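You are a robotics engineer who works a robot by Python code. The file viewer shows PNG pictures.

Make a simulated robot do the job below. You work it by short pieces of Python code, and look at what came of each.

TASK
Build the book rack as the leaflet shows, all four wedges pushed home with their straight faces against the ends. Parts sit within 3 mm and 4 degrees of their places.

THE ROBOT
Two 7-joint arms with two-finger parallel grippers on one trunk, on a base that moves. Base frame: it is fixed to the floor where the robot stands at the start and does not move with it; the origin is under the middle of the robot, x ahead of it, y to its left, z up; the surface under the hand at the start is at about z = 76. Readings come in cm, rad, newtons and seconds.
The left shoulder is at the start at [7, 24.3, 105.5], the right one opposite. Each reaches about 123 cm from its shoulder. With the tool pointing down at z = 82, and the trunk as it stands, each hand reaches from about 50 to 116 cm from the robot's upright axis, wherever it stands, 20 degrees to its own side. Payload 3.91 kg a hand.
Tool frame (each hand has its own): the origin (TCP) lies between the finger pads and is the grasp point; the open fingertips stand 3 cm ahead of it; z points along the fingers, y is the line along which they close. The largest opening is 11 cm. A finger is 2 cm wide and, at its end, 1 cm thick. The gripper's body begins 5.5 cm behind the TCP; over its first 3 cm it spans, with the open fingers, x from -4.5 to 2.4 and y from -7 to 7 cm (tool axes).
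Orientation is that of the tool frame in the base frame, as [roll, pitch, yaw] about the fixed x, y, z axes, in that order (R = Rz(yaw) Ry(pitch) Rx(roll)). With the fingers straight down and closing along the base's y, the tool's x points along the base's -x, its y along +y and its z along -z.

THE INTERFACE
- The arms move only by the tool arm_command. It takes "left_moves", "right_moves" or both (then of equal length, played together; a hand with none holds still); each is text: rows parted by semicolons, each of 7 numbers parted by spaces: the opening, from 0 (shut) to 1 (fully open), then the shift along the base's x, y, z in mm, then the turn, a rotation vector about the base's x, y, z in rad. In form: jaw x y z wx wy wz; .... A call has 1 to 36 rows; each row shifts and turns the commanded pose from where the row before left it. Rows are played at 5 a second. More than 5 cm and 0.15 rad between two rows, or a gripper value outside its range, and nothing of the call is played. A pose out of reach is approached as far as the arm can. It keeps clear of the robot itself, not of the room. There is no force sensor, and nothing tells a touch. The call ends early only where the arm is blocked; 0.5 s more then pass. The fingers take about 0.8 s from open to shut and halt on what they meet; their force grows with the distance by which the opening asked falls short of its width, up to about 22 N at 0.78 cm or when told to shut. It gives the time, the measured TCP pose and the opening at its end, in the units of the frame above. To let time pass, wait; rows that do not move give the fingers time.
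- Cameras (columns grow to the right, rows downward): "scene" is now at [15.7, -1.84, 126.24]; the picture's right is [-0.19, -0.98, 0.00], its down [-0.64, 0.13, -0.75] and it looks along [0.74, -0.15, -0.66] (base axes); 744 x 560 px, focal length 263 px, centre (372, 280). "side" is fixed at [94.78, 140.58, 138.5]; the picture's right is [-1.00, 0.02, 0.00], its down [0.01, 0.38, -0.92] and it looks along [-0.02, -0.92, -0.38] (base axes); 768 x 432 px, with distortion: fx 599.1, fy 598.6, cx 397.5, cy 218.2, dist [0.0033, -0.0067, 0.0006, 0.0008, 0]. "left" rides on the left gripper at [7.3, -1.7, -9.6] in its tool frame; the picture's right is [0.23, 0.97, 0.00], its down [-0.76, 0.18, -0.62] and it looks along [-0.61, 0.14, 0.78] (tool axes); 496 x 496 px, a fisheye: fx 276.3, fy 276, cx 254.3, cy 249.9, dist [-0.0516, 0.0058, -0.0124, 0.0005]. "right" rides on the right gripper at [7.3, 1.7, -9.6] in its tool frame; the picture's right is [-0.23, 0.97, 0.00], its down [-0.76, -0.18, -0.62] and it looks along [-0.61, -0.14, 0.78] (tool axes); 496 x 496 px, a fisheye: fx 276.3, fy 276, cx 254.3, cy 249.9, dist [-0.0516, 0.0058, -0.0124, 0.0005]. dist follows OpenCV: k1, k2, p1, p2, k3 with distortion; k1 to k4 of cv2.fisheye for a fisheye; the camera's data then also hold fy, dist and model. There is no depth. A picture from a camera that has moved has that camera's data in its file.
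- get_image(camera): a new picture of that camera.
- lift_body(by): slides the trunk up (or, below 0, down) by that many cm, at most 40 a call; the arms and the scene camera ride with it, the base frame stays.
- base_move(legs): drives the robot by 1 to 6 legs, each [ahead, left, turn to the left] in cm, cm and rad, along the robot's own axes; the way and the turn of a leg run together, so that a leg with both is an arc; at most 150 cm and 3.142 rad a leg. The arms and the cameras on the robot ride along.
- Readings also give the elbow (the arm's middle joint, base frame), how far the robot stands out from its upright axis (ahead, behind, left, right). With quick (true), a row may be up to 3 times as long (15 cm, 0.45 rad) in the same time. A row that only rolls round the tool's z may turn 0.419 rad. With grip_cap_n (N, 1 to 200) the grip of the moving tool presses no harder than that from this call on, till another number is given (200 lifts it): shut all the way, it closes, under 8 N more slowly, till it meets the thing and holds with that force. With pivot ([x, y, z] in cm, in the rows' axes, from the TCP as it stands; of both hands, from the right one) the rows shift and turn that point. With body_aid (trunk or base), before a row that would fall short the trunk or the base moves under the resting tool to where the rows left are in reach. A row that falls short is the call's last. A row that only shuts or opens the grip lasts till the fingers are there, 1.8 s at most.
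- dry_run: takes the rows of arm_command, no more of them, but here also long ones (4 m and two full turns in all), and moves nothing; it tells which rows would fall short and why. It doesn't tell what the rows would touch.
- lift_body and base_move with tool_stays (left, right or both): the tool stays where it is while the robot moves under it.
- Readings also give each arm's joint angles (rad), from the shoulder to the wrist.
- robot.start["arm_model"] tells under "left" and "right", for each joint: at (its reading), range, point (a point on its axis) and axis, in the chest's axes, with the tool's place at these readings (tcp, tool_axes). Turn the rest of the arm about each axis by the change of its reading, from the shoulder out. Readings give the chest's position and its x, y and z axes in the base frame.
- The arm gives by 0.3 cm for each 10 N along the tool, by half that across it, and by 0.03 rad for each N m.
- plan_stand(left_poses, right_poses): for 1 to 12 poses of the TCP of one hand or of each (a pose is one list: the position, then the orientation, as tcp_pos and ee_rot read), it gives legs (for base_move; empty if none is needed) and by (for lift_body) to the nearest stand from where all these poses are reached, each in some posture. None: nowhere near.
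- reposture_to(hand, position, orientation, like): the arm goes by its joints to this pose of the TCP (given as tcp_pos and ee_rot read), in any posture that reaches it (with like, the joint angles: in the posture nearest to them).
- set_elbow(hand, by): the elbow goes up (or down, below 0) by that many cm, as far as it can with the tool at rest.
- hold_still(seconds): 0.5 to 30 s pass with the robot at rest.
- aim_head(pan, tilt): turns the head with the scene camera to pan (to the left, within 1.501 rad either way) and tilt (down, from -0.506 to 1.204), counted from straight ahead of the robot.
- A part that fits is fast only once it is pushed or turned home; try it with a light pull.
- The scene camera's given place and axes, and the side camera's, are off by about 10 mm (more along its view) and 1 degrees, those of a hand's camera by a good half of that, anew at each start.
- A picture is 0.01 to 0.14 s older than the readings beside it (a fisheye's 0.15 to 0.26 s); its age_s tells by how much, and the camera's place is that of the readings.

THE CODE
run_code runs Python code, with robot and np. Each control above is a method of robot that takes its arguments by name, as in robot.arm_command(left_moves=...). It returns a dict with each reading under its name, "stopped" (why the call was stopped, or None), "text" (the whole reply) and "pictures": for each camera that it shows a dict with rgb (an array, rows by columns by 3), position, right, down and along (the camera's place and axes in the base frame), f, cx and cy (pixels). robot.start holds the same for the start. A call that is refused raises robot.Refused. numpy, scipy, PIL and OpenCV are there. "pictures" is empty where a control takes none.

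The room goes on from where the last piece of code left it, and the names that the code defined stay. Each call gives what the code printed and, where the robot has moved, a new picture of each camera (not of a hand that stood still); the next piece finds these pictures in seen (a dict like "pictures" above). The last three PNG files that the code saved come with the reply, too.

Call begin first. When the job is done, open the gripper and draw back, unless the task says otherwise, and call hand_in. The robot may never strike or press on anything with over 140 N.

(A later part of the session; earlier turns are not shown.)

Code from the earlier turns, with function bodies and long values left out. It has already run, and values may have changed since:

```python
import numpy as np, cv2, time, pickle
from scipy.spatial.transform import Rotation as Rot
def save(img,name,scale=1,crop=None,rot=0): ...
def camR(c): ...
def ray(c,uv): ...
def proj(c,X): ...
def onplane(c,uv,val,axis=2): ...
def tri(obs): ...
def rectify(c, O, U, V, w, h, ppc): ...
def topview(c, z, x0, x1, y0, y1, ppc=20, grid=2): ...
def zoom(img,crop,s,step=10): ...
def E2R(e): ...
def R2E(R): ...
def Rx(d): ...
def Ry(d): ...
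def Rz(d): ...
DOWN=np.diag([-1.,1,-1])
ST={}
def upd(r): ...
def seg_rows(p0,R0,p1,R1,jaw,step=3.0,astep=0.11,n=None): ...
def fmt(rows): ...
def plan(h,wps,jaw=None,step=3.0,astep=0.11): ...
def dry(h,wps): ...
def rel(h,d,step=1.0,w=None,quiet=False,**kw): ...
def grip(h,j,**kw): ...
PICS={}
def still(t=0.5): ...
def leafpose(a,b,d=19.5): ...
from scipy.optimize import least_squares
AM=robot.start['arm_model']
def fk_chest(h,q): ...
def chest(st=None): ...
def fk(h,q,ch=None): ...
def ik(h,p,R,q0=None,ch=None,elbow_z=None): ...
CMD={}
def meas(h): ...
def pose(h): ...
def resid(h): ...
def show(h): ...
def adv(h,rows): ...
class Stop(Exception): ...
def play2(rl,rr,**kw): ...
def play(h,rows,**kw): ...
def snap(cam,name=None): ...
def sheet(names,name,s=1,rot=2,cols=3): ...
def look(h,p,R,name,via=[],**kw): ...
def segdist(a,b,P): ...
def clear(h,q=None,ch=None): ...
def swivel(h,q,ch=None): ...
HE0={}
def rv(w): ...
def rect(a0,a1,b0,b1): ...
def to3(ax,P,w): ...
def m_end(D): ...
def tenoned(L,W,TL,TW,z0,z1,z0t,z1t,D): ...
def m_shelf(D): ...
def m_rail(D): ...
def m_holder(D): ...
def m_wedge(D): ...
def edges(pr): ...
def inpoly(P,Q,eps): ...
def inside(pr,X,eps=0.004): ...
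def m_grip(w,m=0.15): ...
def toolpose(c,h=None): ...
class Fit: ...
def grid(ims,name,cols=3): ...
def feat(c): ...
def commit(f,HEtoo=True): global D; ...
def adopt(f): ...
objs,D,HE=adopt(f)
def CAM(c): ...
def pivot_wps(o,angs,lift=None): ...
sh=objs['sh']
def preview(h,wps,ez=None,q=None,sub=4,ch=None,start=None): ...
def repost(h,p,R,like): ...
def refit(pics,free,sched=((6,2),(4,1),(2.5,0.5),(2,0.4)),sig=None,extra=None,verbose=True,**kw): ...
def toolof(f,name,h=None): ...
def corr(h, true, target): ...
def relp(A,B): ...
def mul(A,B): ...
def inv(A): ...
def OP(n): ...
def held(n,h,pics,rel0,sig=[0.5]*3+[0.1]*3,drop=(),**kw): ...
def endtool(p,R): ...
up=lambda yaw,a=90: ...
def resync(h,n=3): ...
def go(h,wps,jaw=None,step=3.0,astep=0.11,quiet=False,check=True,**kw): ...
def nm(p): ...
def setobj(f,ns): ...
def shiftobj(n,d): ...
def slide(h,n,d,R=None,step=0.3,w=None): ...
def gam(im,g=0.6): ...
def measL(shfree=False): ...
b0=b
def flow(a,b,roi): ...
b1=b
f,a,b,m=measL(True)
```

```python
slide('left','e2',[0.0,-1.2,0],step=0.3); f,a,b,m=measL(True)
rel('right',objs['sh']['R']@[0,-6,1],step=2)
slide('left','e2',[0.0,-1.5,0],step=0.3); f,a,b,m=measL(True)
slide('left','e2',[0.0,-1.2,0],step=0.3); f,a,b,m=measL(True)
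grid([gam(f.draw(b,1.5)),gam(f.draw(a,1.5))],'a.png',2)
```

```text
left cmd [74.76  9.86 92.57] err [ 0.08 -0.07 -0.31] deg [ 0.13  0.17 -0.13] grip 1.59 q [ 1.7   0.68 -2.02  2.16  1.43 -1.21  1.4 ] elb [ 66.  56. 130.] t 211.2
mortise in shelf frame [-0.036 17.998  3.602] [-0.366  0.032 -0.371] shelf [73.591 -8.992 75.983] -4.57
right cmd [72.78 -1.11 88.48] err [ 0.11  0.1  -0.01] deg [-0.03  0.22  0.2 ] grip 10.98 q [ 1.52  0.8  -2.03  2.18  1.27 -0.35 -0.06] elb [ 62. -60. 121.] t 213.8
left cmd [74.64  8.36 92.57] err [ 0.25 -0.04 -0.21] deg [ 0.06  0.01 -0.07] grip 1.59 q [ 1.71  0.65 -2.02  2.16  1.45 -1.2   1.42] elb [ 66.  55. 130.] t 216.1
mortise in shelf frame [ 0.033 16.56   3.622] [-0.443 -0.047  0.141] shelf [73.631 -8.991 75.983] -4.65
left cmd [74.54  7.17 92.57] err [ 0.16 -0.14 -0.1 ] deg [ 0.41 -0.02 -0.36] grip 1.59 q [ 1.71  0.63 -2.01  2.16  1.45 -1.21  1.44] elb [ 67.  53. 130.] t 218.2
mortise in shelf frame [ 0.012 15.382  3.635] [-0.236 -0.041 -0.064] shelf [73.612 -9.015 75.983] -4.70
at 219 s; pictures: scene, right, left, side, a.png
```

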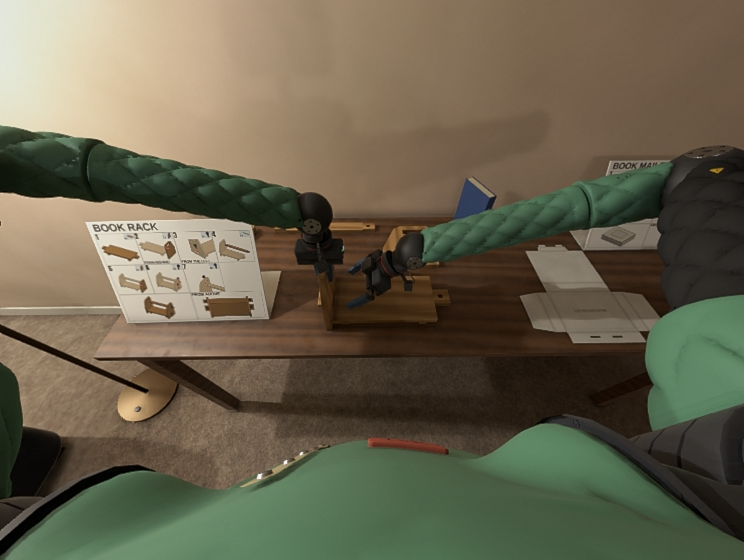

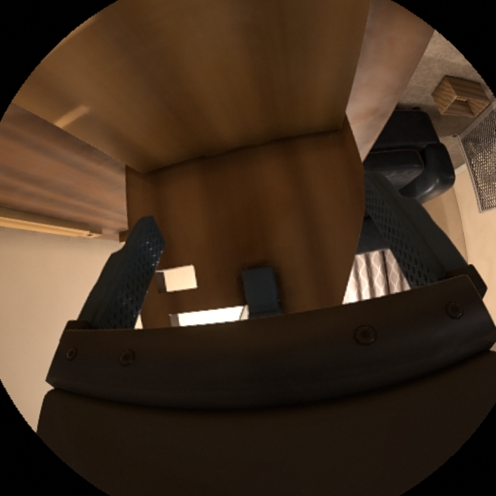

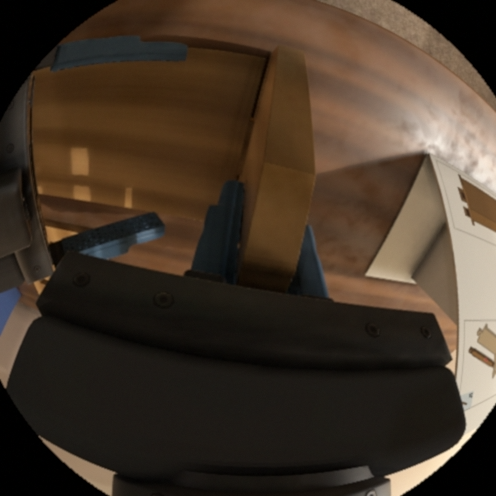

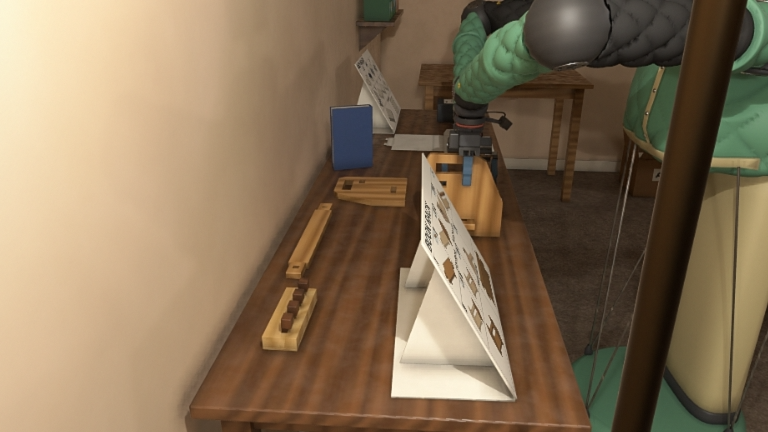

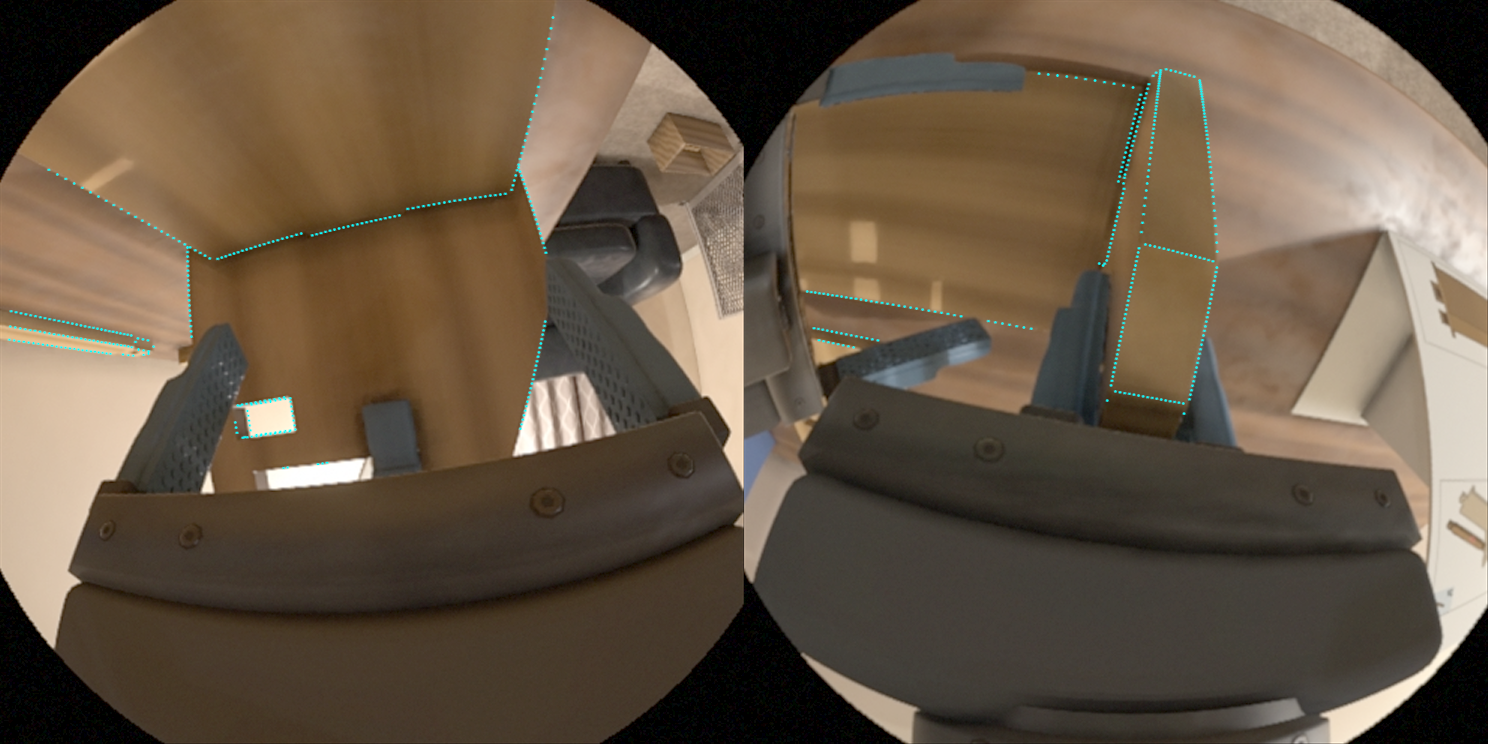

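```python
slide('left','e2',[0.0,-0.8,0],step=0.2); shiftobj('sh',objs['sh']['R']@[0,-0.35,0]); f,a,b,m=measL(True)
rel('right',objs['sh']['R']@[0,-12,3],step=2.5)
slide('left','e2',[0.0,-4,0],step=0.5); shiftobj('sh',objs['sh']['R']@[0,-4,0]); f,a,b,m=measL(True)
slide('left','e2',[0.0,-4.5,0],step=0.5); shiftobj('sh',objs['sh']['R']@[0,-4.5,0]); f,a,b,m=measL(True)
grid([gam(f.draw(b,1.5)),gam(f.draw(a,1.5))],'a.png',2)
```

```text
left cmd [74.47  6.37 92.57] err [ 0.1   0.06 -0.2 ] deg [ 0.35 -0.02 -0.13] grip 1.59 q [ 1.7   0.61 -2.    2.15  1.45 -1.21  1.45] elb [ 68.  53. 130.] t 220.5
mortise in shelf frame [-0.004 15.04   3.617] [-0.117 -0.06   0.274] shelf [73.51  -9.367 75.983] -4.81
right cmd [ 71.78 -13.07  91.48] err [ 0.08 -0.14  0.2 ] deg [0.08 0.17 0.1 ] grip 10.98 q [ 1.57  1.05 -2.06  2.24  1.7  -0.4  -0.6 ] elb [ 52. -70. 125.] t 222.9
left cmd [74.14  2.38 92.57] err [ 0.22  0.03 -0.18] deg [ 0.42  0.09 -0.13] grip 1.59 q [ 1.67  0.54 -1.99  2.12  1.44 -1.21  1.5 ] elb [ 70.  50. 130.] t 225.4
mortise in shelf frame [-0.009 15.03   3.629] [-0.004  0.029  0.348] shelf [ 73.229 -13.332  75.983] -4.72
left cmd [73.77 -2.1  92.57] err [ 0.02  0.17 -0.11] deg [ 0.71  0.07 -0.19] grip 1.59 q [ 1.66  0.45 -1.97  2.09  1.44 -1.22  1.56] elb [ 72.  45. 129.] t 228.5
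mortise in shelf frame [ 0.002 15.04   3.615] [0.245 0.057 0.283] shelf [ 72.677 -17.748  75.983] -4.65
at 229 s; pictures: scene, right, left, side, a.png
```

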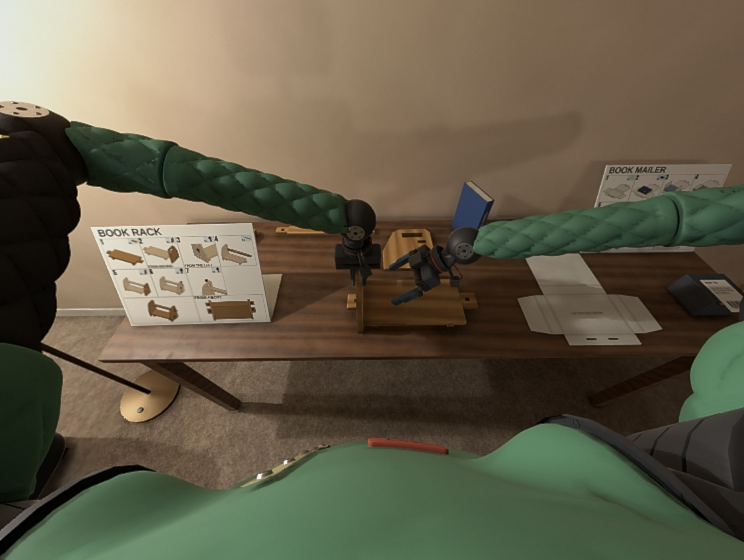

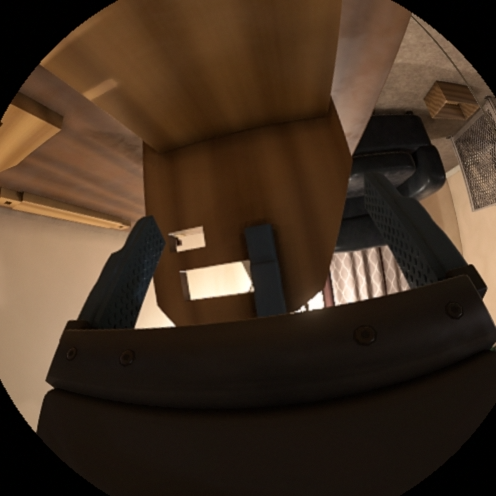

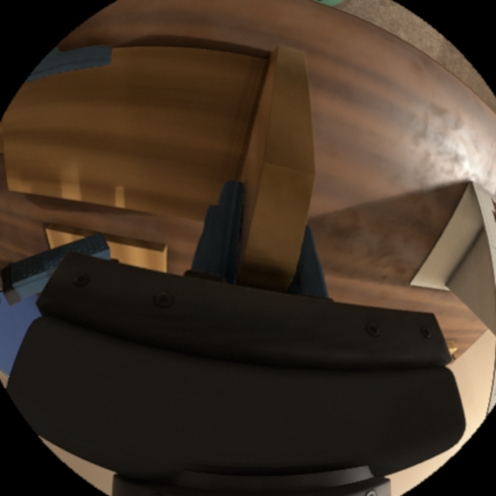

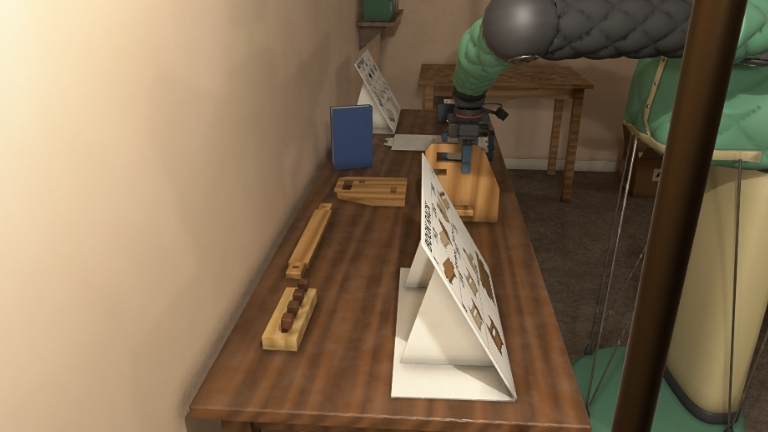

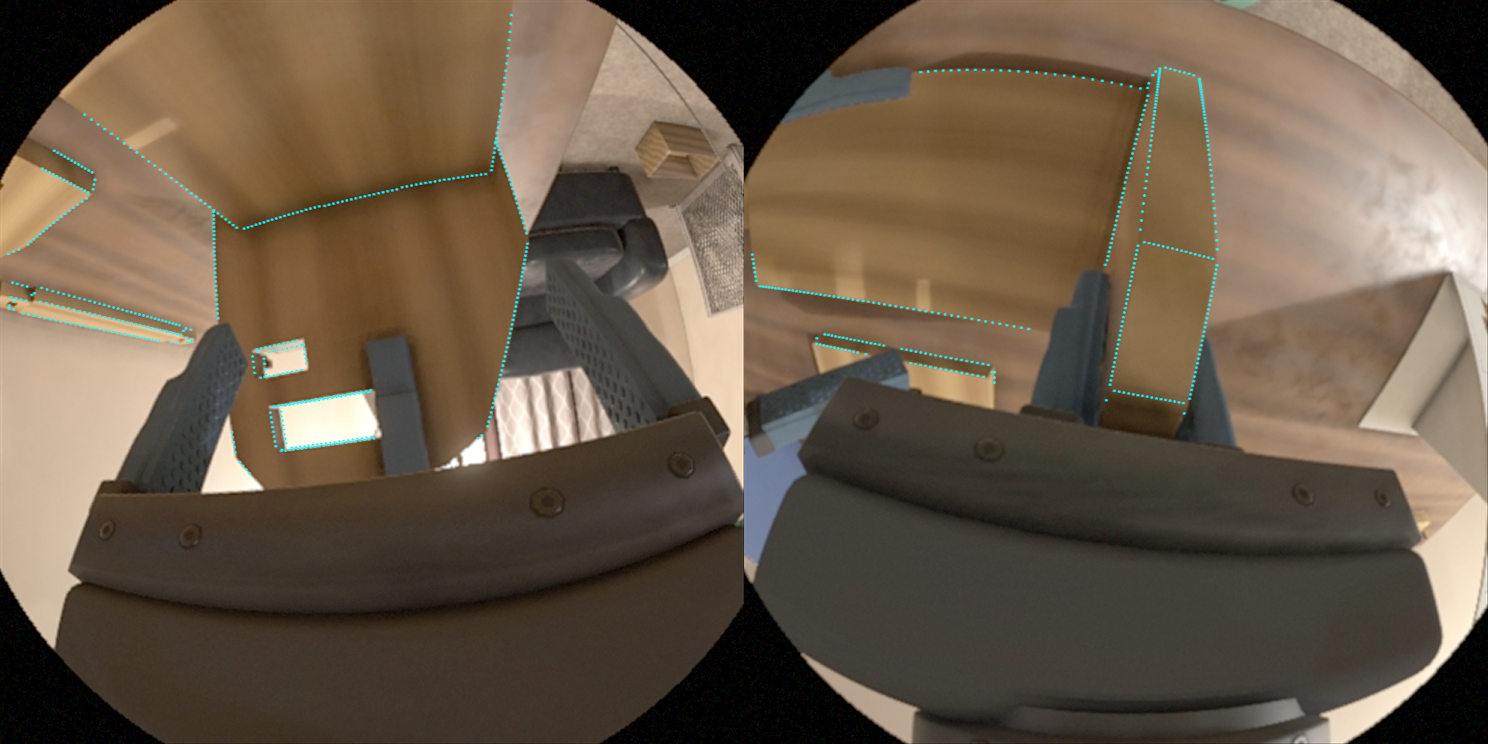

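```python
slide('left',None,[0,0.1,0.03]); grip('left',4.5/11); rel('left',[0,0,10],step=1.5); grip('left',1)
c1,c2=CAM('l10'),CAM('l11')
# head top corners picked from the enlarged pictures (turned by 180 degrees)
def unz(crop,s,xy): return (crop[2]-0.5-(xy[0]+0.5)/s,crop[3]-0.5-(xy[1]+0.5)/s)
cb=(130,100,390,260); cc=(90,100,350,260)
for a_,b_ in[((805,580),(1018,610)),((660,548),(880,600)),((500,503),(730,570)),((222,420),(423,505))]:
    print(tri([(c1,unz(cb,5,a_)),(c2,unz(cc,5,b_))]))
print('holder corner',tri([(c1,unz(cb,5,(888,522))),(c2,unz(cc,5,(1020,555)))]))
print(onplane(c1,[(496-(599-496),496-292),(496-(568-496),496-336),(496-(766-496),496-403),(496-(779-496),496-340)],78.4))
```

```text
left cmd [73.78 -2.   92.6 ] err [-0.04  0.01 -0.24] deg [ 0.24  0.05 -0.13] grip 1.59 q [ 1.65  0.45 -1.97  2.09  1.44 -1.22  1.56] elb [ 72.  45. 130.] t 229.7
left cmd [73.78 -2.   92.6 ] err [-0.16  0.11 -0.21] deg [ 0.25  0.16 -0.13] grip 4.49 q [ 1.65  0.45 -1.97  2.09  1.44 -1.22  1.56] elb [ 72.  45. 129.] t 231.1
left cmd [ 73.78  -2.   102.6 ] err [-0.03  0.07 -0.14] deg [ 0.25  0.16 -0.13] grip 4.49 q [ 1.77  0.48 -1.87  2.13  1.61 -1.3   1.52] elb [ 71.  47. 135.] t 233.3
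left cmd [ 73.78  -2.   102.6 ] err [ 0.01  0.1  -0.15] deg [ 0.57 -0.21 -0.07] grip 10.97 q [ 1.78  0.48 -1.87  2.13  1.6  -1.3   1.53] elb [ 71.  47. 135.] t 234.3
(array([110.55 ,  38.653,  81.356]), [array([-0.1,  0.4]), array([ 0. , -0.4])])
(array([110.844,  40.626,  81.078]), [array([ 0.1, -0.5]), array([-0.1,  0.4])])
(array([110.957,  42.852,  81.352]), [array([ 0.1, -0.4]), array([-0.1,  0.4])])
(array([111.396,  47.086,  81.291]), [array([ 0.1, -0.4]), array([-0.1,  0.4])])
holder corner (array([113.584,  37.086,  78.485]), [array([ 0.1, -0.6]), array([-0.1,  0.5])])
[[115.203  54.282  78.4  ]
 [109.44   54.743  78.4  ]
 [107.964  37.791  78.4  ]
 [113.79   37.17   78.4  ]]
at 234 s; pictures: scene, left, side
```

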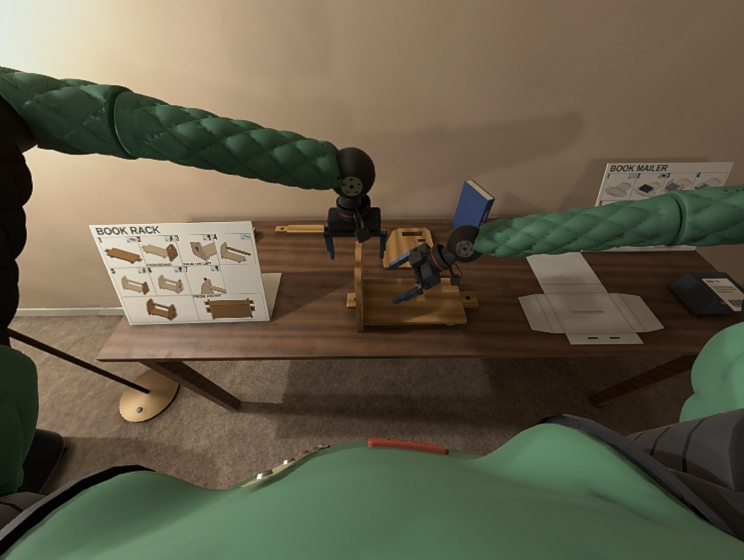

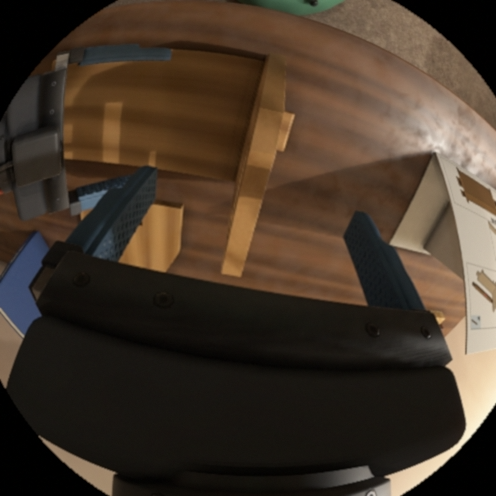

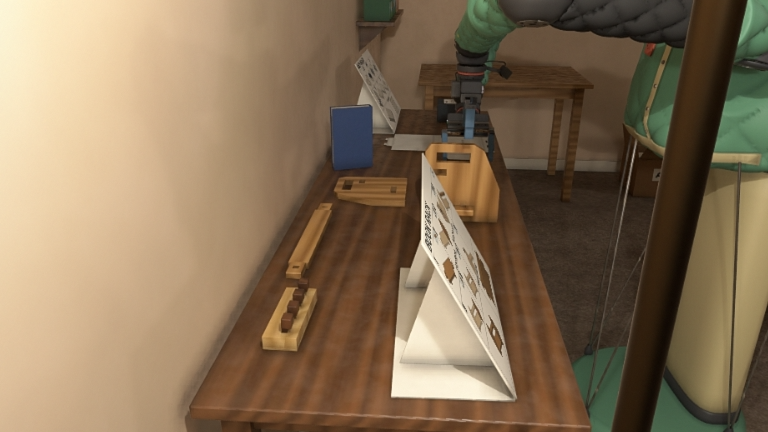

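```python
D.update(oW=5.8,oL=17.1,oH=2.4,wx=1.8,wy=2.2,wz=1.9,bl=3.4,b0=1.25,b1=0.8,by=1.2)
Rh=Rz(-5.3)
objs['ho']=dict(model='holder',p=np.array([111.6,46.0,75.983]),R=Rh)
for i in range(4): objs['w%d'%i]=dict(model='wedge',p=np.array([110.65,39.75,81.3])+Rh@[0,4.25*i,0],R=Rh.copy())
fr={'ho':[0.5,0.5,0,0,0,0.03]}; fr.update({'w%d'%i:[0.3,0.3,0.3,0.03,0.03,0.03] for i in range(4)})
pl=['l7','l8','l9','l10','l11']
f=refit(pl,fr,freeD=['oW','oL','oH','wx','wy','wz'],sched=((6,2),(4,1.5),(3,1),(2.5,0.5),(2,0.4)))
setobj(f,fr); D=f.dims(f.x); print({k:round(float(D[k]),2) for k in f.freeD})
for n in fr: print(n,objs[n]['p'],np.degrees(R2E(objs[n]['R'])))
grid([f.draw('l10',4,(200,80,430,215),2),f.draw('l9',3.5,(200,100,330,290),2)],'a.png',2)
```

```text
fit: n=1177 med=0.12 px
{'oW': 6.03, 'oL': 17.04, 'oH': 2.52, 'wx': 1.73, 'wy': 2.03, 'wz': 1.77}
ho [111.399  45.97   75.983] [ 0.     0.    -5.817]
w0 [110.546  39.797  81.483] [-0.107 -1.805 -5.21 ]
w1 [110.978  43.972  81.479] [-0.252 -1.281 -5.394]
w2 [111.419  48.133  81.452] [-0.354 -1.313 -5.74 ]
w3 [111.875  52.337  81.413] [-0.437 -1.208 -5.986]
at 234 s; pictures: a.png
```

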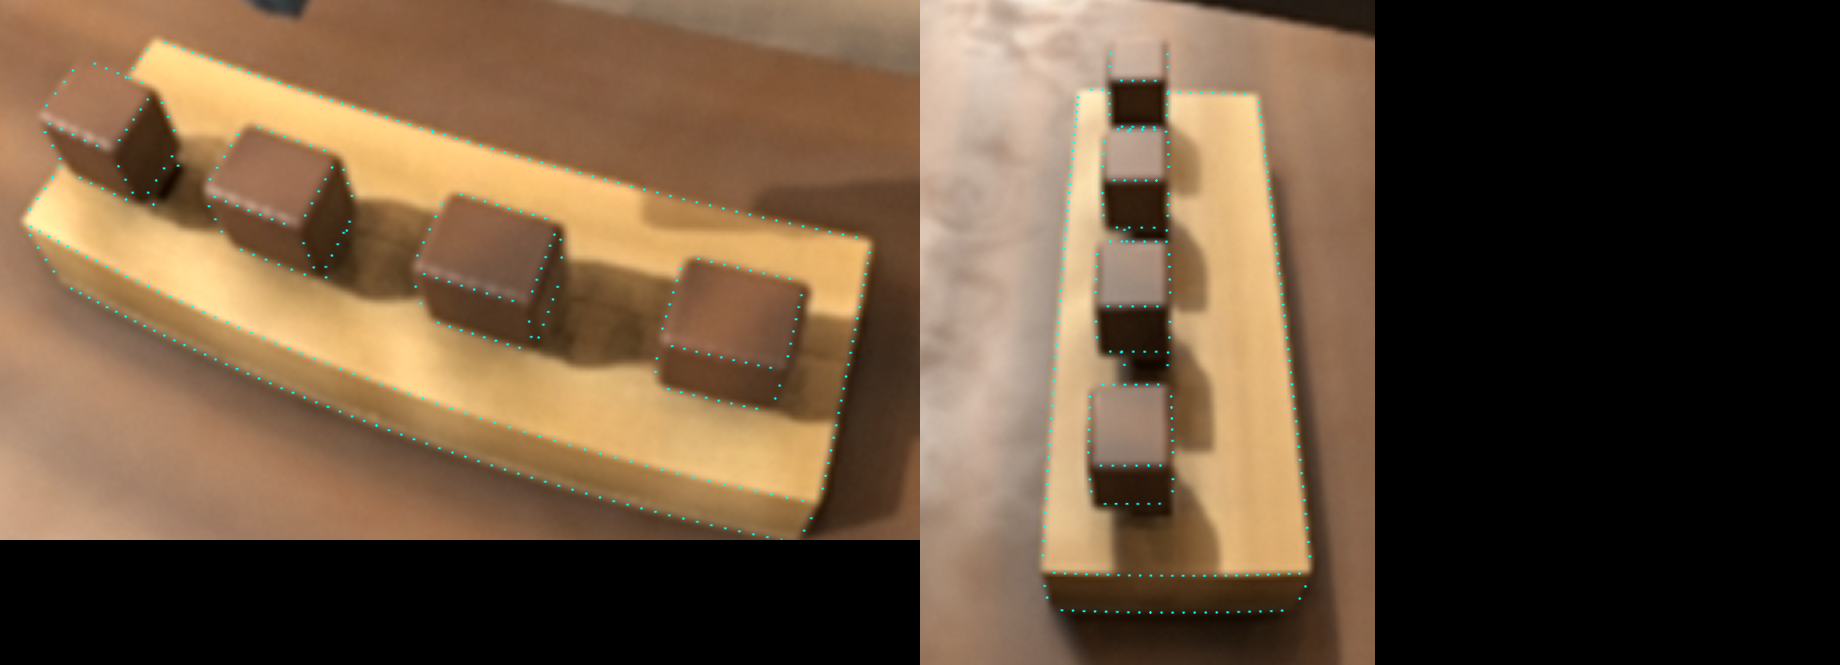

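```python
D.update(wx=1.75,wy=2.05,wz=1.8,bl=3.6)
RW=Ry(-30)@DOWN; PWg=np.array([-2.52,0,1.2])
def wtool(W): return mul(W,(PWg,RW))
def seat(side,which,dz=0):
    # wedge pose in world when its head's underside is dz above the tenon
    S=OP('sh'); s=1 if side=='L' else -1
    x,z=(0,4.4) if which=='sh' else (6.2,14.0)
    return mul(S,(np.array([x,s*16.6,z+1.8+dz]),Rz(-90*s)))
cp,cR=chest()
for dz,ez in((0,128),(0,138),(15,138),(15,146),(22,145)):
    print('lift',dz,'elbow',ez)
    ch=(cp+[0,0,dz],cR)
    preview('left',[wtool((objs[n]['p'],Rh)) for n in('w0','w3')],ez,q=[1.64,0.8,-2.05,1.35,1.59,-0.92,0.49],ch=ch)
print('seats')
for dz,ez in((0,128),(15,140)):
    ch=(cp+[0,0,dz],cR); g=wtool((objs['w0']['p'],Rh))
    a=[g,(np.array([100,8,100.]),g[1]),(np.array([85,8,100.]),wtool(seat('L','sh'))[1]),wtool(seat('L','sh',4)),wtool(seat('L','sh'))]
    preview('left',a,ez,q=[1.64,0.8,-2.05,1.35,1.59,-0.92,0.49],ch=ch)
    a=[g,(np.array([100,8,105.]),g[1]),(np.array([90,-30,108.]),Rz(45)@g[1]),wtool(seat('R','sh',20)),wtool(seat('R','sh')),wtool(seat('R','ra'))]
    preview('left',a,ez,q=[1.64,0.8,-2.05,1.35,1.59,-0.92,0.49],ch=ch)
```

```text
lift 0 elbow 128
[108.   40.   82.7] err 0.00 [ 1.67  0.78 -2.28  1.45  1.26 -0.52  0.86] elb [ 62.  60. 128.] wr [99. 41. 99.] leaf -2.1 4.5 book 72.9 70.9
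[109.4  52.6  82.6] err 0.00 [ 1.68  0.84 -2.35  1.29  1.62 -0.43  0.44] elb [ 60.  63. 128.] wr [100.  53.  99.] leaf -2.4 4.8 book 85.5 83.4
lift 0 elbow 138
[108.   40.   82.7] err 0.00 [ 1.8   0.66 -2.57  1.45  1.34 -0.36  0.97] elb [ 65.  56. 134.] wr [99. 41. 99.] leaf -0.6 4.5 book 72.9 70.9
[109.4  52.6  82.6] err 0.00 [ 1.77  0.76 -2.57  1.29  1.79 -0.32  0.4 ] elb [ 62.  60. 132.] wr [100.  53.  99.] leaf -1.3 4.8 book 85.5 83.4
lift 15 elbow 138
[108.   40.   82.7] err 0.00 [ 1.56  0.57 -2.54  1.24  1.17 -0.24  1.14] elb [ 69.  52. 138.] wr [99. 41. 99.] leaf 0.5 4.5 book 72.9 70.9
[109.4  52.6  82.6] err 0.00 [ 1.52  0.64 -2.57  1.07  2.06 -0.17  0.18] elb [ 66.  55. 136.] wr [100.  53.  99.] leaf 0.0 4.8 book 85.5 83.4
lift 15 elbow 146
[108.   40.   82.7] err 0.01 [ 1.56  0.56 -2.57  1.24  1.17 -0.23  1.16] elb [ 69.  51. 138.] wr [99. 41. 99.] leaf 0.6 4.4 book 72.9 70.9
[109.4  52.6  82.6] err 0.01 [ 1.52  0.65 -2.57  1.07  2.06 -0.17  0.18] elb [ 66.  55. 136.] wr [100.  53.  99.] leaf 0.0 4.7 book 85.5 83.4
lift 22 elbow 145
[108.   40.   82.7] err 0.01 [ 1.44  0.51 -2.57  1.1   1.15 -0.17  1.2 ] elb [ 70.  49. 139.] wr [99. 41. 99.] leaf 0.9 4.4 book 72.9 70.9
[109.4  52.6  82.6] err 0.01 [ 1.39  0.58 -2.57  0.91  2.5  -0.14 -0.23] elb [ 67.  52. 137.] wr [100.  53.  99.] leaf 0.3 4.7 book 85.5 83.4
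seats
[108.   40.   82.7] err 0.00 [ 1.67  0.78 -2.28  1.45  1.26 -0.52  0.86] elb [ 62.  60. 128.] wr [99. 41. 99.] leaf -2.1 4.5 book 72.9 70.9
[100.   8. 100.] err 0.00 [ 1.62  0.61 -1.83  1.79  1.05 -1.13  1.26] elb [ 68.  52. 128.] wr [ 91.   9. 116.] leaf 10.9 11.2 book 45.0 39.4
[ 85.   8. 100.] err 0.00 [ 1.63  0.79 -1.84  1.95  1.84 -0.9  -0.64] elb [ 62.  60. 128.] wr [ 86.  17. 116.] leaf 8.8 4.7 book 53.5 39.1
[74.2  1.3 87.4] err 0.00 [ 1.65  0.64 -2.14  2.08  1.51 -0.57 -0.29] elb [ 67.  54. 128.] wr [ 75.  11. 104.] leaf 8.2 8.9 book 47.2 36.7
[74.2  1.3 83.4] err 0.00 [ 1.65  0.59 -2.24  2.05  1.48 -0.48 -0.27] elb [ 69.  52. 128.] wr [ 75.  11. 100.] leaf 6.7 7.9 book 46.8 36.7
[108.   40.   82.7] err 0.00 [ 1.67  0.78 -2.28  1.45  1.26 -0.52  0.86] elb [ 62.  60. 128.] wr [99. 41. 99.] leaf -2.1 4.5 book 72.9 70.9
[100.   8. 105.] err 0.00 [ 1.62  0.63 -1.72  1.81  1.09 -1.22  1.2 ] elb [ 68.  53. 128.] wr [ 91.   9. 121.] leaf 14.6 13.0 book 47.1 39.7
[ 90. -30. 108.] err 0.00 [ 1.61 -0.14 -1.65  1.37  1.19 -1.8   2.15] elb [ 75.  13. 128.] wr [ 83. -36. 124.] leaf 23.1 46.6 book 24.2 6.4
[ 71.1 -36.8 103.4] err 4.23 [ 1.55 -0.35 -1.68  1.28  1.56 -2.01  3.  ] elb [ 72.   2. 125.] wr [ 73. -48. 120.] leaf 27.7 54.5 book 25.9 15.4
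[ 71.1 -36.8  83.4] err 4.00 [ 1.13 -0.33 -1.64  1.2   1.1  -2.01  3.  ] elb [ 67.   3. 105.] wr [ 71. -47. 100.] leaf 21.0 54.0 book 18.0 15.9
[ 77.3 -37.3  93. ] err 1.24 [ 1.36 -0.34 -1.67  1.16  1.33 -1.98  3.  ] elb [ 71.   3. 115.] wr [ 77. -47. 109.] leaf 22.9 53.6 book 16.2 10.7
[108.   40.   82.7] err 0.00 [ 1.56  0.56 -2.57  1.24  1.17 -0.23  1.16] elb [ 69.  51. 138.] wr [99. 41. 99.] leaf 0.6 4.5 book 72.9 70.9
[100.   8. 100.] err 0.00 [ 1.58  0.52 -2.06  1.7   0.92 -0.92  1.42] elb [ 71.  48. 140.] wr [ 91.   9. 116.] leaf 13.4 11.2 book 45.0 39.4
[ 85.   8. 100.] err 0.00 [ 1.58  0.7  -2.07  1.85  1.82 -0.65 -0.73] elb [ 65.  57. 140.] wr [ 86.  17. 116.] leaf 8.9 4.7 book 53.5 39.1
[74.2  1.3 87.4] err 0.00 [ 1.6   0.44 -2.42  1.91  1.37 -0.27 -0.18] elb [ 72.  45. 140.] wr [ 75.  11. 104.] leaf 9.1 8.9 book 47.2 36.7
[74.2  1.3 83.4] err 0.00 [ 1.6   0.35 -2.53  1.85  1.27 -0.14 -0.03] elb [ 74.  41. 140.] wr [ 75.  11. 100.] leaf 7.9 7.9 book 46.8 36.7
[108.   40.   82.7] err 0.00 [ 1.56  0.56 -2.57  1.24  1.17 -0.23  1.16] elb [ 69.  51. 138.] wr [99. 41. 99.] leaf 0.6 4.5 book 72.9 70.9
[100.   8. 105.] err 0.00 [ 1.57  0.57 -1.95  1.74  0.95 -1.01  1.34] elb [ 70.  50. 140.] wr [ 91.   9. 121.] leaf 17.1 13.0 book 47.1 39.7
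[ 90. -30. 108.] err 0.00 [ 1.57 -0.19 -1.9   1.31  1.23 -1.56  2.24] elb [ 75.  11. 140.] wr [ 83. -36. 124.] leaf 34.8 46.6 book 24.2 6.4
[ 71.1 -36.8 103.4] err 2.65 [ 1.23 -0.34 -1.65  1.23  1.22 -2.01  3.  ] elb [ 69.   3. 124.] wr [ 72. -47. 119.] leaf 28.2 54.4 book 26.3 16.2
[ 71.1 -36.8  83.4] err 1.53 [ 1.06 -0.39 -1.86  1.    1.13 -1.78  3.  ] elb [ 64.   0. 116.] wr [ 70. -46. 100.] leaf 28.6 53.6 book 18.8 16.7
[ 77.3 -37.3  93. ] err 0.09 [ 1.26 -0.4  -1.89  1.    1.34 -1.77  2.96] elb [ 68.  -0. 125.] wr [ 77. -47. 109.] leaf 31.3 53.6 book 16.3 10.8
at 234 s; pictures: none, as the robot has not moved
```

```python
cs={n:PICS[n] for n in('leaf1','leaf2','leaf3','leaf4','leaf5','leaf6')}
def CAMold(n):
    c=PICS[n]; R=camR(c)@HE0['left'][1].T; p=c['position']-R@HE0['left'][0]; d=dict(c); Rc=R@HE['left'][1]
    d.update(position=p+R@HE['left'][0],right=Rc[:,0],down=Rc[:,1],along=Rc[:,2]); return d
sift=cv2.SIFT_create(contrastThreshold=0.02)
def kp(n):
    g=cv2.resize(cv2.cvtColor(PICS[n]['rgb'],cv2.COLOR_RGB2GRAY),None,fx=2,fy=2); g2=g.copy(); m=np.zeros_like(g); m[:520]=1
    k,d=sift.detectAndCompute(g,m); return np.array([x.pt for x in k])/2-0.25,d
pts=[]
for n1,n2 in(('leaf1','leaf6'),('leaf2','leaf1'),('leaf3','leaf4'),('leaf4','leaf5')):
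    (k1,d1),(k2,d2)=kp(n1),kp(n2); c1,c2=CAMold(n1),CAMold(n2)
    for m_,n_ in cv2.BFMatcher().knnMatch(d1,d2,2):
        if m_.distance<0.7*n_.distance and np.linalg.norm(k1[m_.queryIdx]-k2[m_.trainIdx])>8:
            X,e=tri([(c1,k1[m_.queryIdx]),(c2,k2[m_.trainIdx])])
            if np.abs(e).max()<1.5 and 70<X[0]<92: pts.append(X)
pts=np.array(pts); c0=pts.mean(0); nl=np.linalg.svd(pts-c0)[2][2]; nl*=np.sign(nl[2]); print(len(pts),c0,nl,np.std((pts-c0)@nl))
def onleaf(c,uv):
    d=ray(c,uv); return c['position']+d*(((c0-c['position'])@nl)/(d@nl))[:,None]
print('top edge',onleaf(CAMold('leaf1'),[(120,259),(240,285),(360,305)]),'bottom right',onleaf(CAMold('leaf6'),[(116,41)]))
```

```text
451 [79.702 46.289 88.721] [-0.885  0.045  0.464] 0.8393491660747686
top edge [[ 86.282  31.389 102.699]
 [ 87.044  44.616 102.87 ]
 [ 87.911  59.888 103.044]] bottom right [[71.937 25.511 75.939]]
at 234 s; pictures: none, as the robot has not moved
```

```python
_t=np.linspace(0,1,45)[:,None,None]; _s=np.linspace(0,1,32)[None,:,None]
_top=np.array([85.9,24.2,102.8])+_t*np.array([2.4,41,0.2]); _bot=np.array([71.9,25.4,76])+_t*np.array([2.4,41,0])
LEAF=(_top*(1-_s)+_bot*_s).reshape(-1,3)
def ik_sw(h,p,R,q0,ch,sw):
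    rg=np.array(AM[h]['range'])
    def f_(q):
        pp,RR,pts=fk(h,q,ch); return [*(pp-p),*(30*Rot.from_matrix(RR@R.T).as_rotvec()),*(0.02*(q-q0)),0.02*(swivel(h,q,ch)-sw)]
    s=least_squares(f_,np.clip(q0,rg[:,0]+1e-3,rg[:,1]-1e-3),bounds=(rg[:,0],rg[:,1])); return s.x,np.linalg.norm(s.fun[:6]),fk(h,s.x,ch)[2]
def wtool(W,th=30):
    R=Ry(-th)@DOWN; return mul(W,(np.array([-0.15,0,-0.9])-3*R[:,2]+R[:,0],R))
for h,q0,st in(('left',[1.64,0.8,-2.05,1.35,1.59,-0.6,0.49],[(15,0,0),(27,0,0),(27,0,15),(32,0,15),(32,10,15),(32,0,22)]),('right',[1.6,0.3,-2.05,1.35,1.59,-0.6,-0.49],[(27,15,0),(27,15,15),(32,25,15),(32,35,15)])):
    for bx,by,dz in st:
        ch=(cp+[bx-15.3,by,dz],cR); out=[]
        for sw in(20,45):
            g=wtool((objs['w0']['p'],Rh),27); q,e,pts=ik_sw(h,*g,np.array(q0),ch,sw)
            out.append('sw %.0f err %.1f dist %.1f elb %s'%(swivel(h,q,ch),e,segdist(pts[3],pts[5],LEAF),pts[3].round(0)))
        print(h,bx,by,dz,*out,q.round(2))
```

```text
left 15 0 0 sw 20 err 0.0 dist 3.4 elb [ 60.  62. 122.] sw 45 err 0.0 dist 6.4 elb [ 65.  56. 133.] [ 1.79  0.66 -2.53  1.42  1.5  -0.42  0.8 ]
left 27 0 0 sw 20 err 0.0 dist 4.4 elb [ 65.  68. 124.] sw 41 err 0.0 dist 7.6 elb [ 71.  62. 135.] [ 1.87  0.82 -2.57  1.74  1.05 -0.49  1.19]
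left 27 0 15 sw 20 err 0.0 dist 5.9 elb [ 67.  65. 129.] sw 45 err 0.0 dist 9.0 elb [ 75.  59. 139.] [ 1.59  0.74 -2.51  1.55  0.79 -0.39  1.41]
left 32 0 15 sw 20 err 0.0 dist 6.3 elb [ 69.  67. 129.] sw 45 err 0.0 dist 9.5 elb [ 78.  61. 140.] [ 1.61  0.79 -2.54  1.67  0.62 -0.44  1.57]
left 32 10 15 sw 20 err 0.0 dist 7.3 elb [ 75.  73. 129.] sw 45 err 0.0 dist 10.3 elb [ 83.  65. 140.] [ 1.61  0.65 -2.54  1.71  0.58 -0.53  1.75]
left 32 0 22 sw 20 err 0.0 dist 6.8 elb [ 70.  65. 132.] sw 45 err 0.0 dist 9.8 elb [ 79.  60. 141.] [ 1.46  0.76 -2.47  1.55  0.53 -0.41  1.62]
right 27 15 0 sw 20 err 0.0 dist 10.4 elb [ 88.  -3. 122.] sw 45 err 0.0 dist 10.9 elb [ 86.   5. 132.] [ 1.72 -0.21 -2.36  1.32  1.39 -0.86  1.82]
right 27 15 15 sw 20 err 0.0 dist 10.3 elb [ 85.   1. 127.] sw 45 err 0.0 dist 10.8 elb [ 85.   8. 135.] [ 1.5  -0.28 -2.48  1.11  1.31 -0.77  1.84]
right 32 25 15 sw 20 err 0.0 dist 11.9 elb [ 92.   1. 128.] sw 45 err 0.0 dist 12.1 elb [ 92.  10. 138.] [ 1.57 -0.12 -2.48  1.42  1.07 -0.79  2.07]
right 32 35 15 sw 20 err 0.0 dist 11.7 elb [ 91.   1. 129.] sw 45 err 0.0 dist 12.2 elb [ 93.  11. 139.] [ 1.59  0.04 -2.5   1.55  0.93 -0.78  2.11]
at 234 s; pictures: none, as the robot has not moved
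```

```python
go('right',[([68,-36,96],sh['R']@Rz(70)@Ry(-10)@DOWN)])
go('left',[([76,-4,104],Rz(-5)@DOWN)])
def sync_after(dp=None):
    for h in('left','right'):
        CMD[h]=meas(h)
def lift(by):
    r=upd(robot.lift_body(by=by))
    for h in CMD: CMD[h]=(CMD[h][0]+[0,0,by],CMD[h][1]); show(h)
lift(15)
upd(robot.aim_head(pan=1.2,tilt=0.55)); c=snap('scene','sc_left'); save(c['rgb'],'a.png',1.5)
upd(robot.aim_head(pan=-0.1,tilt=1.0))
```

```text
right cmd [ 68. -36.  96.] err [ 0.17 -0.04  0.02] deg [0.27 0.1  0.09] grip 10.98 q [ 1.92  1.38 -2.19  2.35  1.45 -1.16 -0.18] elb [ 35. -77. 128.] t 237.2
left cmd [ 76.  -4. 104.] err [ 0.06 -0.15 -0.12] deg [ 0.34  0.2  -0.02] grip 10.97 q [ 1.79  0.45 -1.84  2.06  1.66 -1.33  1.48] elb [ 71.  45. 135.] t 238.1
right cmd [ 68. -36. 111.] err [ 0.21 -0.06  0.01] deg [0.27 0.1  0.09] grip 10.98 q [ 1.93  1.38 -2.2   2.35  1.45 -1.16 -0.18] elb [ 35. -76. 143.] t 240.4
left cmd [ 76.  -4. 119.] err [ 0.12  0.13 -0.39] deg [ 0.34  0.2  -0.02] grip 10.97 q [ 1.8   0.45 -1.84  2.06  1.66 -1.33  1.48] elb [ 71.  45. 150.] t 240.4
at 244 s; pictures: scene, right, left, side, a.png
```

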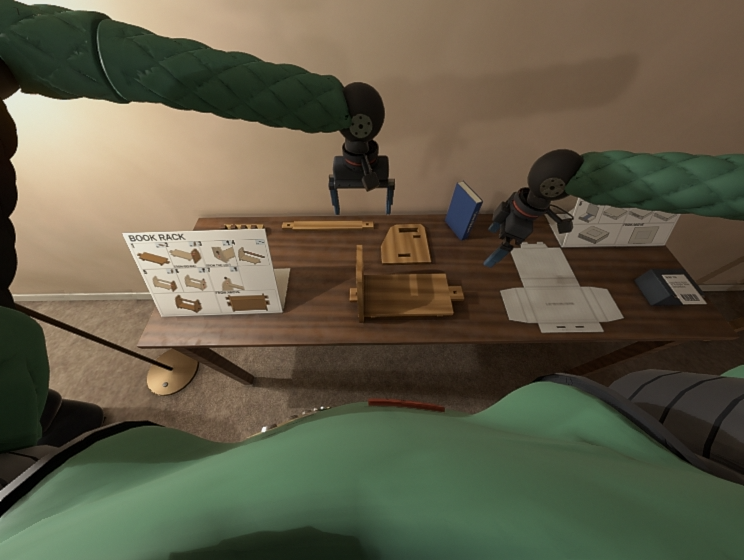

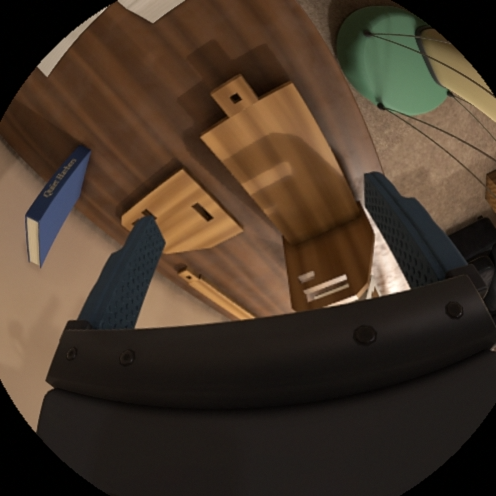

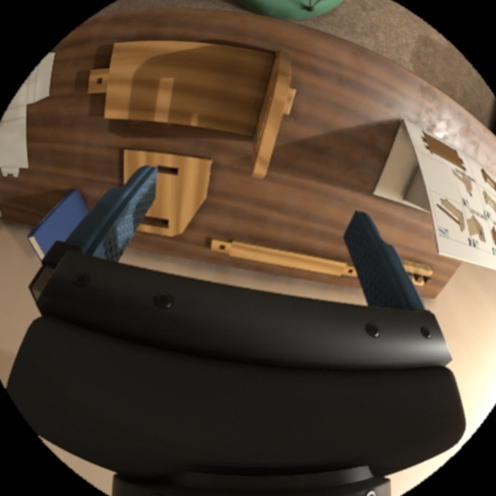

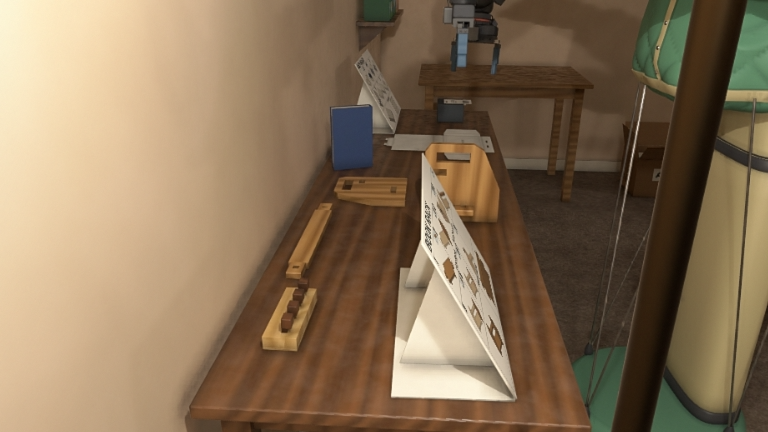

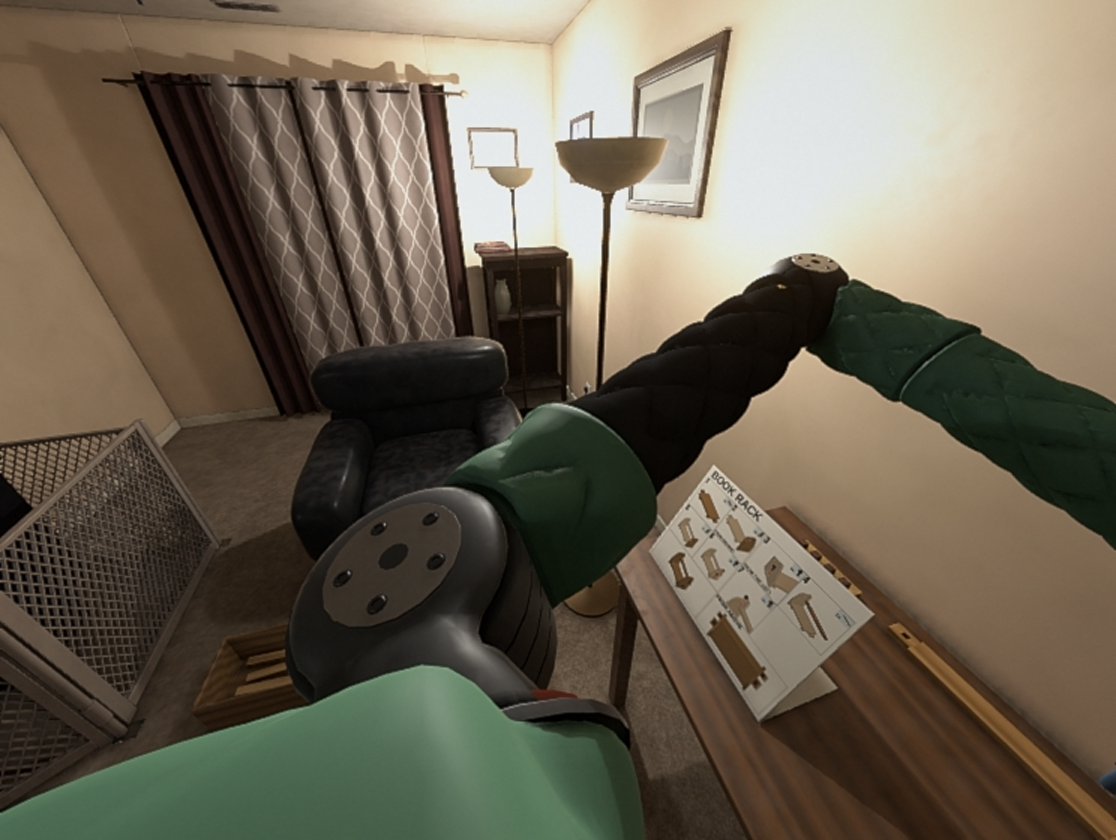

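```python
print('crate',onplane(c,[(135,485),(190,470)],0))
def drive(dx,dy,dth=0):
    r=upd(robot.base_move(legs=[[dx,dy,dth]])); still(0.6); print(ST['robot x, y, heading'],ST['stands out'])
    for h in CMD: CMD[h]=meas(h)
drive(12.5,15)
for h in CMD: resync(h,2)
TH=27
g=wtool((objs['w0']['p'],Rz(-5.6)),TH)
W=[([102,16,112],Rz(-5.6)@Ry(-10)@DOWN),([108,30,103],Rz(-5.6)@Ry(-15)@DOWN),(g[0]+[1.5,0,12],Rz(-5.6)@Ry(-20)@DOWN),(g[0]+[0,0,4.5],g[1]),g]
q=np.array(ST['left_joint angles'])
for p,R in W:
    q,e,pts=ik_sw('left',np.array(p,float),R,q,None,22); print(np.round(p,1),'err %.1f'%e,q.round(2),pts[3].round(0),'dist %.1f'%segdist(pts[3],pts[5],LEAF))
dry('left',W)
```

```text
crate [[-70.08  111.306   0.   ]
 [-44.443 108.794   0.   ]]
[27.91, 15.76, -0.004] [67.4, 27.0, 52.5, 86.1]
resync [ 0.072 -0.003 -0.049]
right cmd [ 80.32 -20.8  111.01] err [-0.02  0.01  0.03] deg [ 0.01  0.02 -0.04] grip 10.98 q [ 1.95  1.39 -2.19  2.36  1.47 -1.17 -0.18] elb [ 47. -61. 142.] t 249.3
resync [-0.103 -0.011 -0.059]
left cmd [ 88.51  11.16 118.68] err [-0.06  0.08 -0.09] deg [ 0.01 -0.06  0.05] grip 10.97 q [ 1.8   0.45 -1.84  2.06  1.68 -1.33  1.48] elb [ 84.  60. 150.] t 250.1
[102  16 112] err 0.0 [ 1.8   0.46 -2.02  1.85  1.5  -1.13  1.3 ] [ 84.  60. 149.] dist 31.7
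[108  30 103] err 0.0 [ 1.7   0.64 -2.09  1.78  1.32 -0.99  1.15] [ 80.  69. 143.] dist 25.0
[109.7  40.   94.8] err 0.0 [ 1.58  0.77 -2.1   1.72  1.13 -0.85  1.09] [ 76.  74. 138.] dist 18.0
[108.2  40.   87.3] err 0.0 [ 1.45  0.77 -2.09  1.72  0.82 -0.77  1.3 ] [ 75.  74. 132.] dist 10.2
[108.2  40.   82.8] err 0.0 [ 1.38  0.74 -2.08  1.66  0.77 -0.74  1.32] [ 76.  73. 129.] dist 7.5
16 rows: every row is in reach
at 250 s; pictures: scene, right, left, side
```

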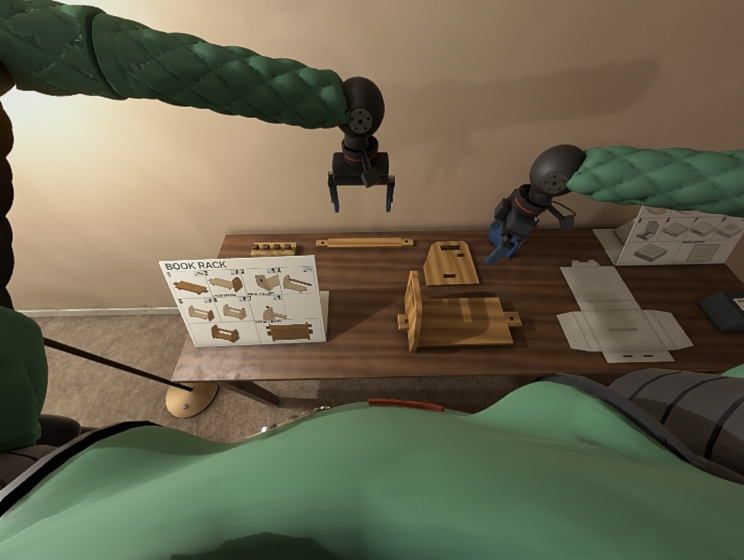

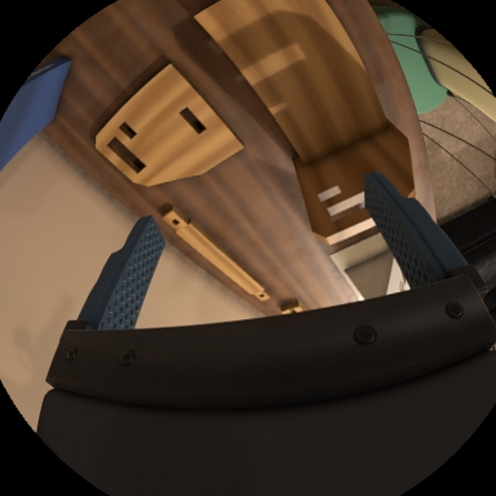

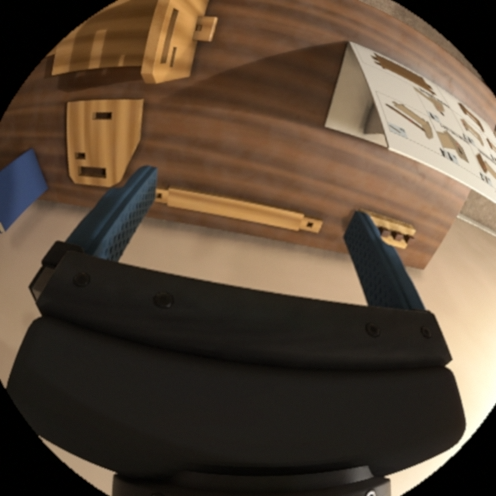

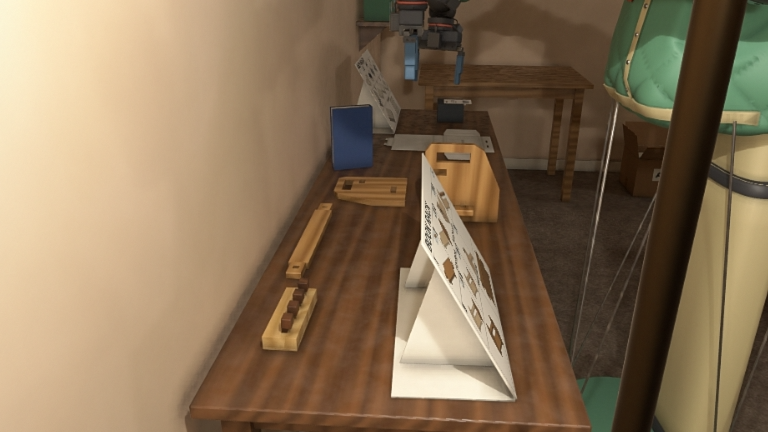

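```python
def ldist(h):
    p,R,pts=fk(h,ST[h+'_joint angles']); return round(segdist(np.array(ST[h+'_elbow']),meas(h)[0]-19*meas(h)[1][:,2],LEAF),1),round(swivel(h,ST[h+'_joint angles']))
go('left',W[:3]); print(ldist('left'))
upd(robot.set_elbow(hand='left',by=7)); print(ldist('left'))
grip('left',3.1/11)
go('left',W[3:4],step=1.5); print(ldist('left')); still(0.6); snap('left','w0a')
f=refit(['w0a'],{},sp=0.2,sr=0.2); T=toolof(f,'w0a'); print(relp(g,T),T[0]-toolpose(PICS['w0a'])[0])
grid([f.draw('w0a',2,None,2)],'a.png',1)
```

```text
left cmd [109.65  40.03  94.8 ] err [0.08 0.25 0.21] deg [ 0.26  0.09 -0.07] grip 10.97 q [ 1.58  0.78 -2.09  1.75  1.12 -0.87  1.1 ] elb [ 75.  75. 138.] t 254.6
(np.float64(18.1), 21)
(np.float64(19.1), 33)
left cmd [109.65  40.03  94.8 ] err [0.03 0.19 0.29] deg [ 0.04  0.11 -0.21] grip 3.12 q [ 1.74  0.69 -2.34  1.74  1.18 -0.72  1.19] elb [ 78.  72. 144.] t 256.5
left cmd [108.15  40.03  87.3 ] err [0.07 0.15 0.08] deg [ 0.14  0.11 -0.04] grip 3.12 q [ 1.48  0.77 -2.12  1.74  0.8  -0.78  1.33] elb [ 75.  75. 134.] t 258.2
(np.float64(10.4), 23)
fit: n=311 med=0.20 px
(array([-2.066,  0.135, -4.077]), array([-0.071,  0.277,  0.191])) [-0.095  0.02  -0.016]
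at 259 s; pictures: scene, left, side, a.png
```

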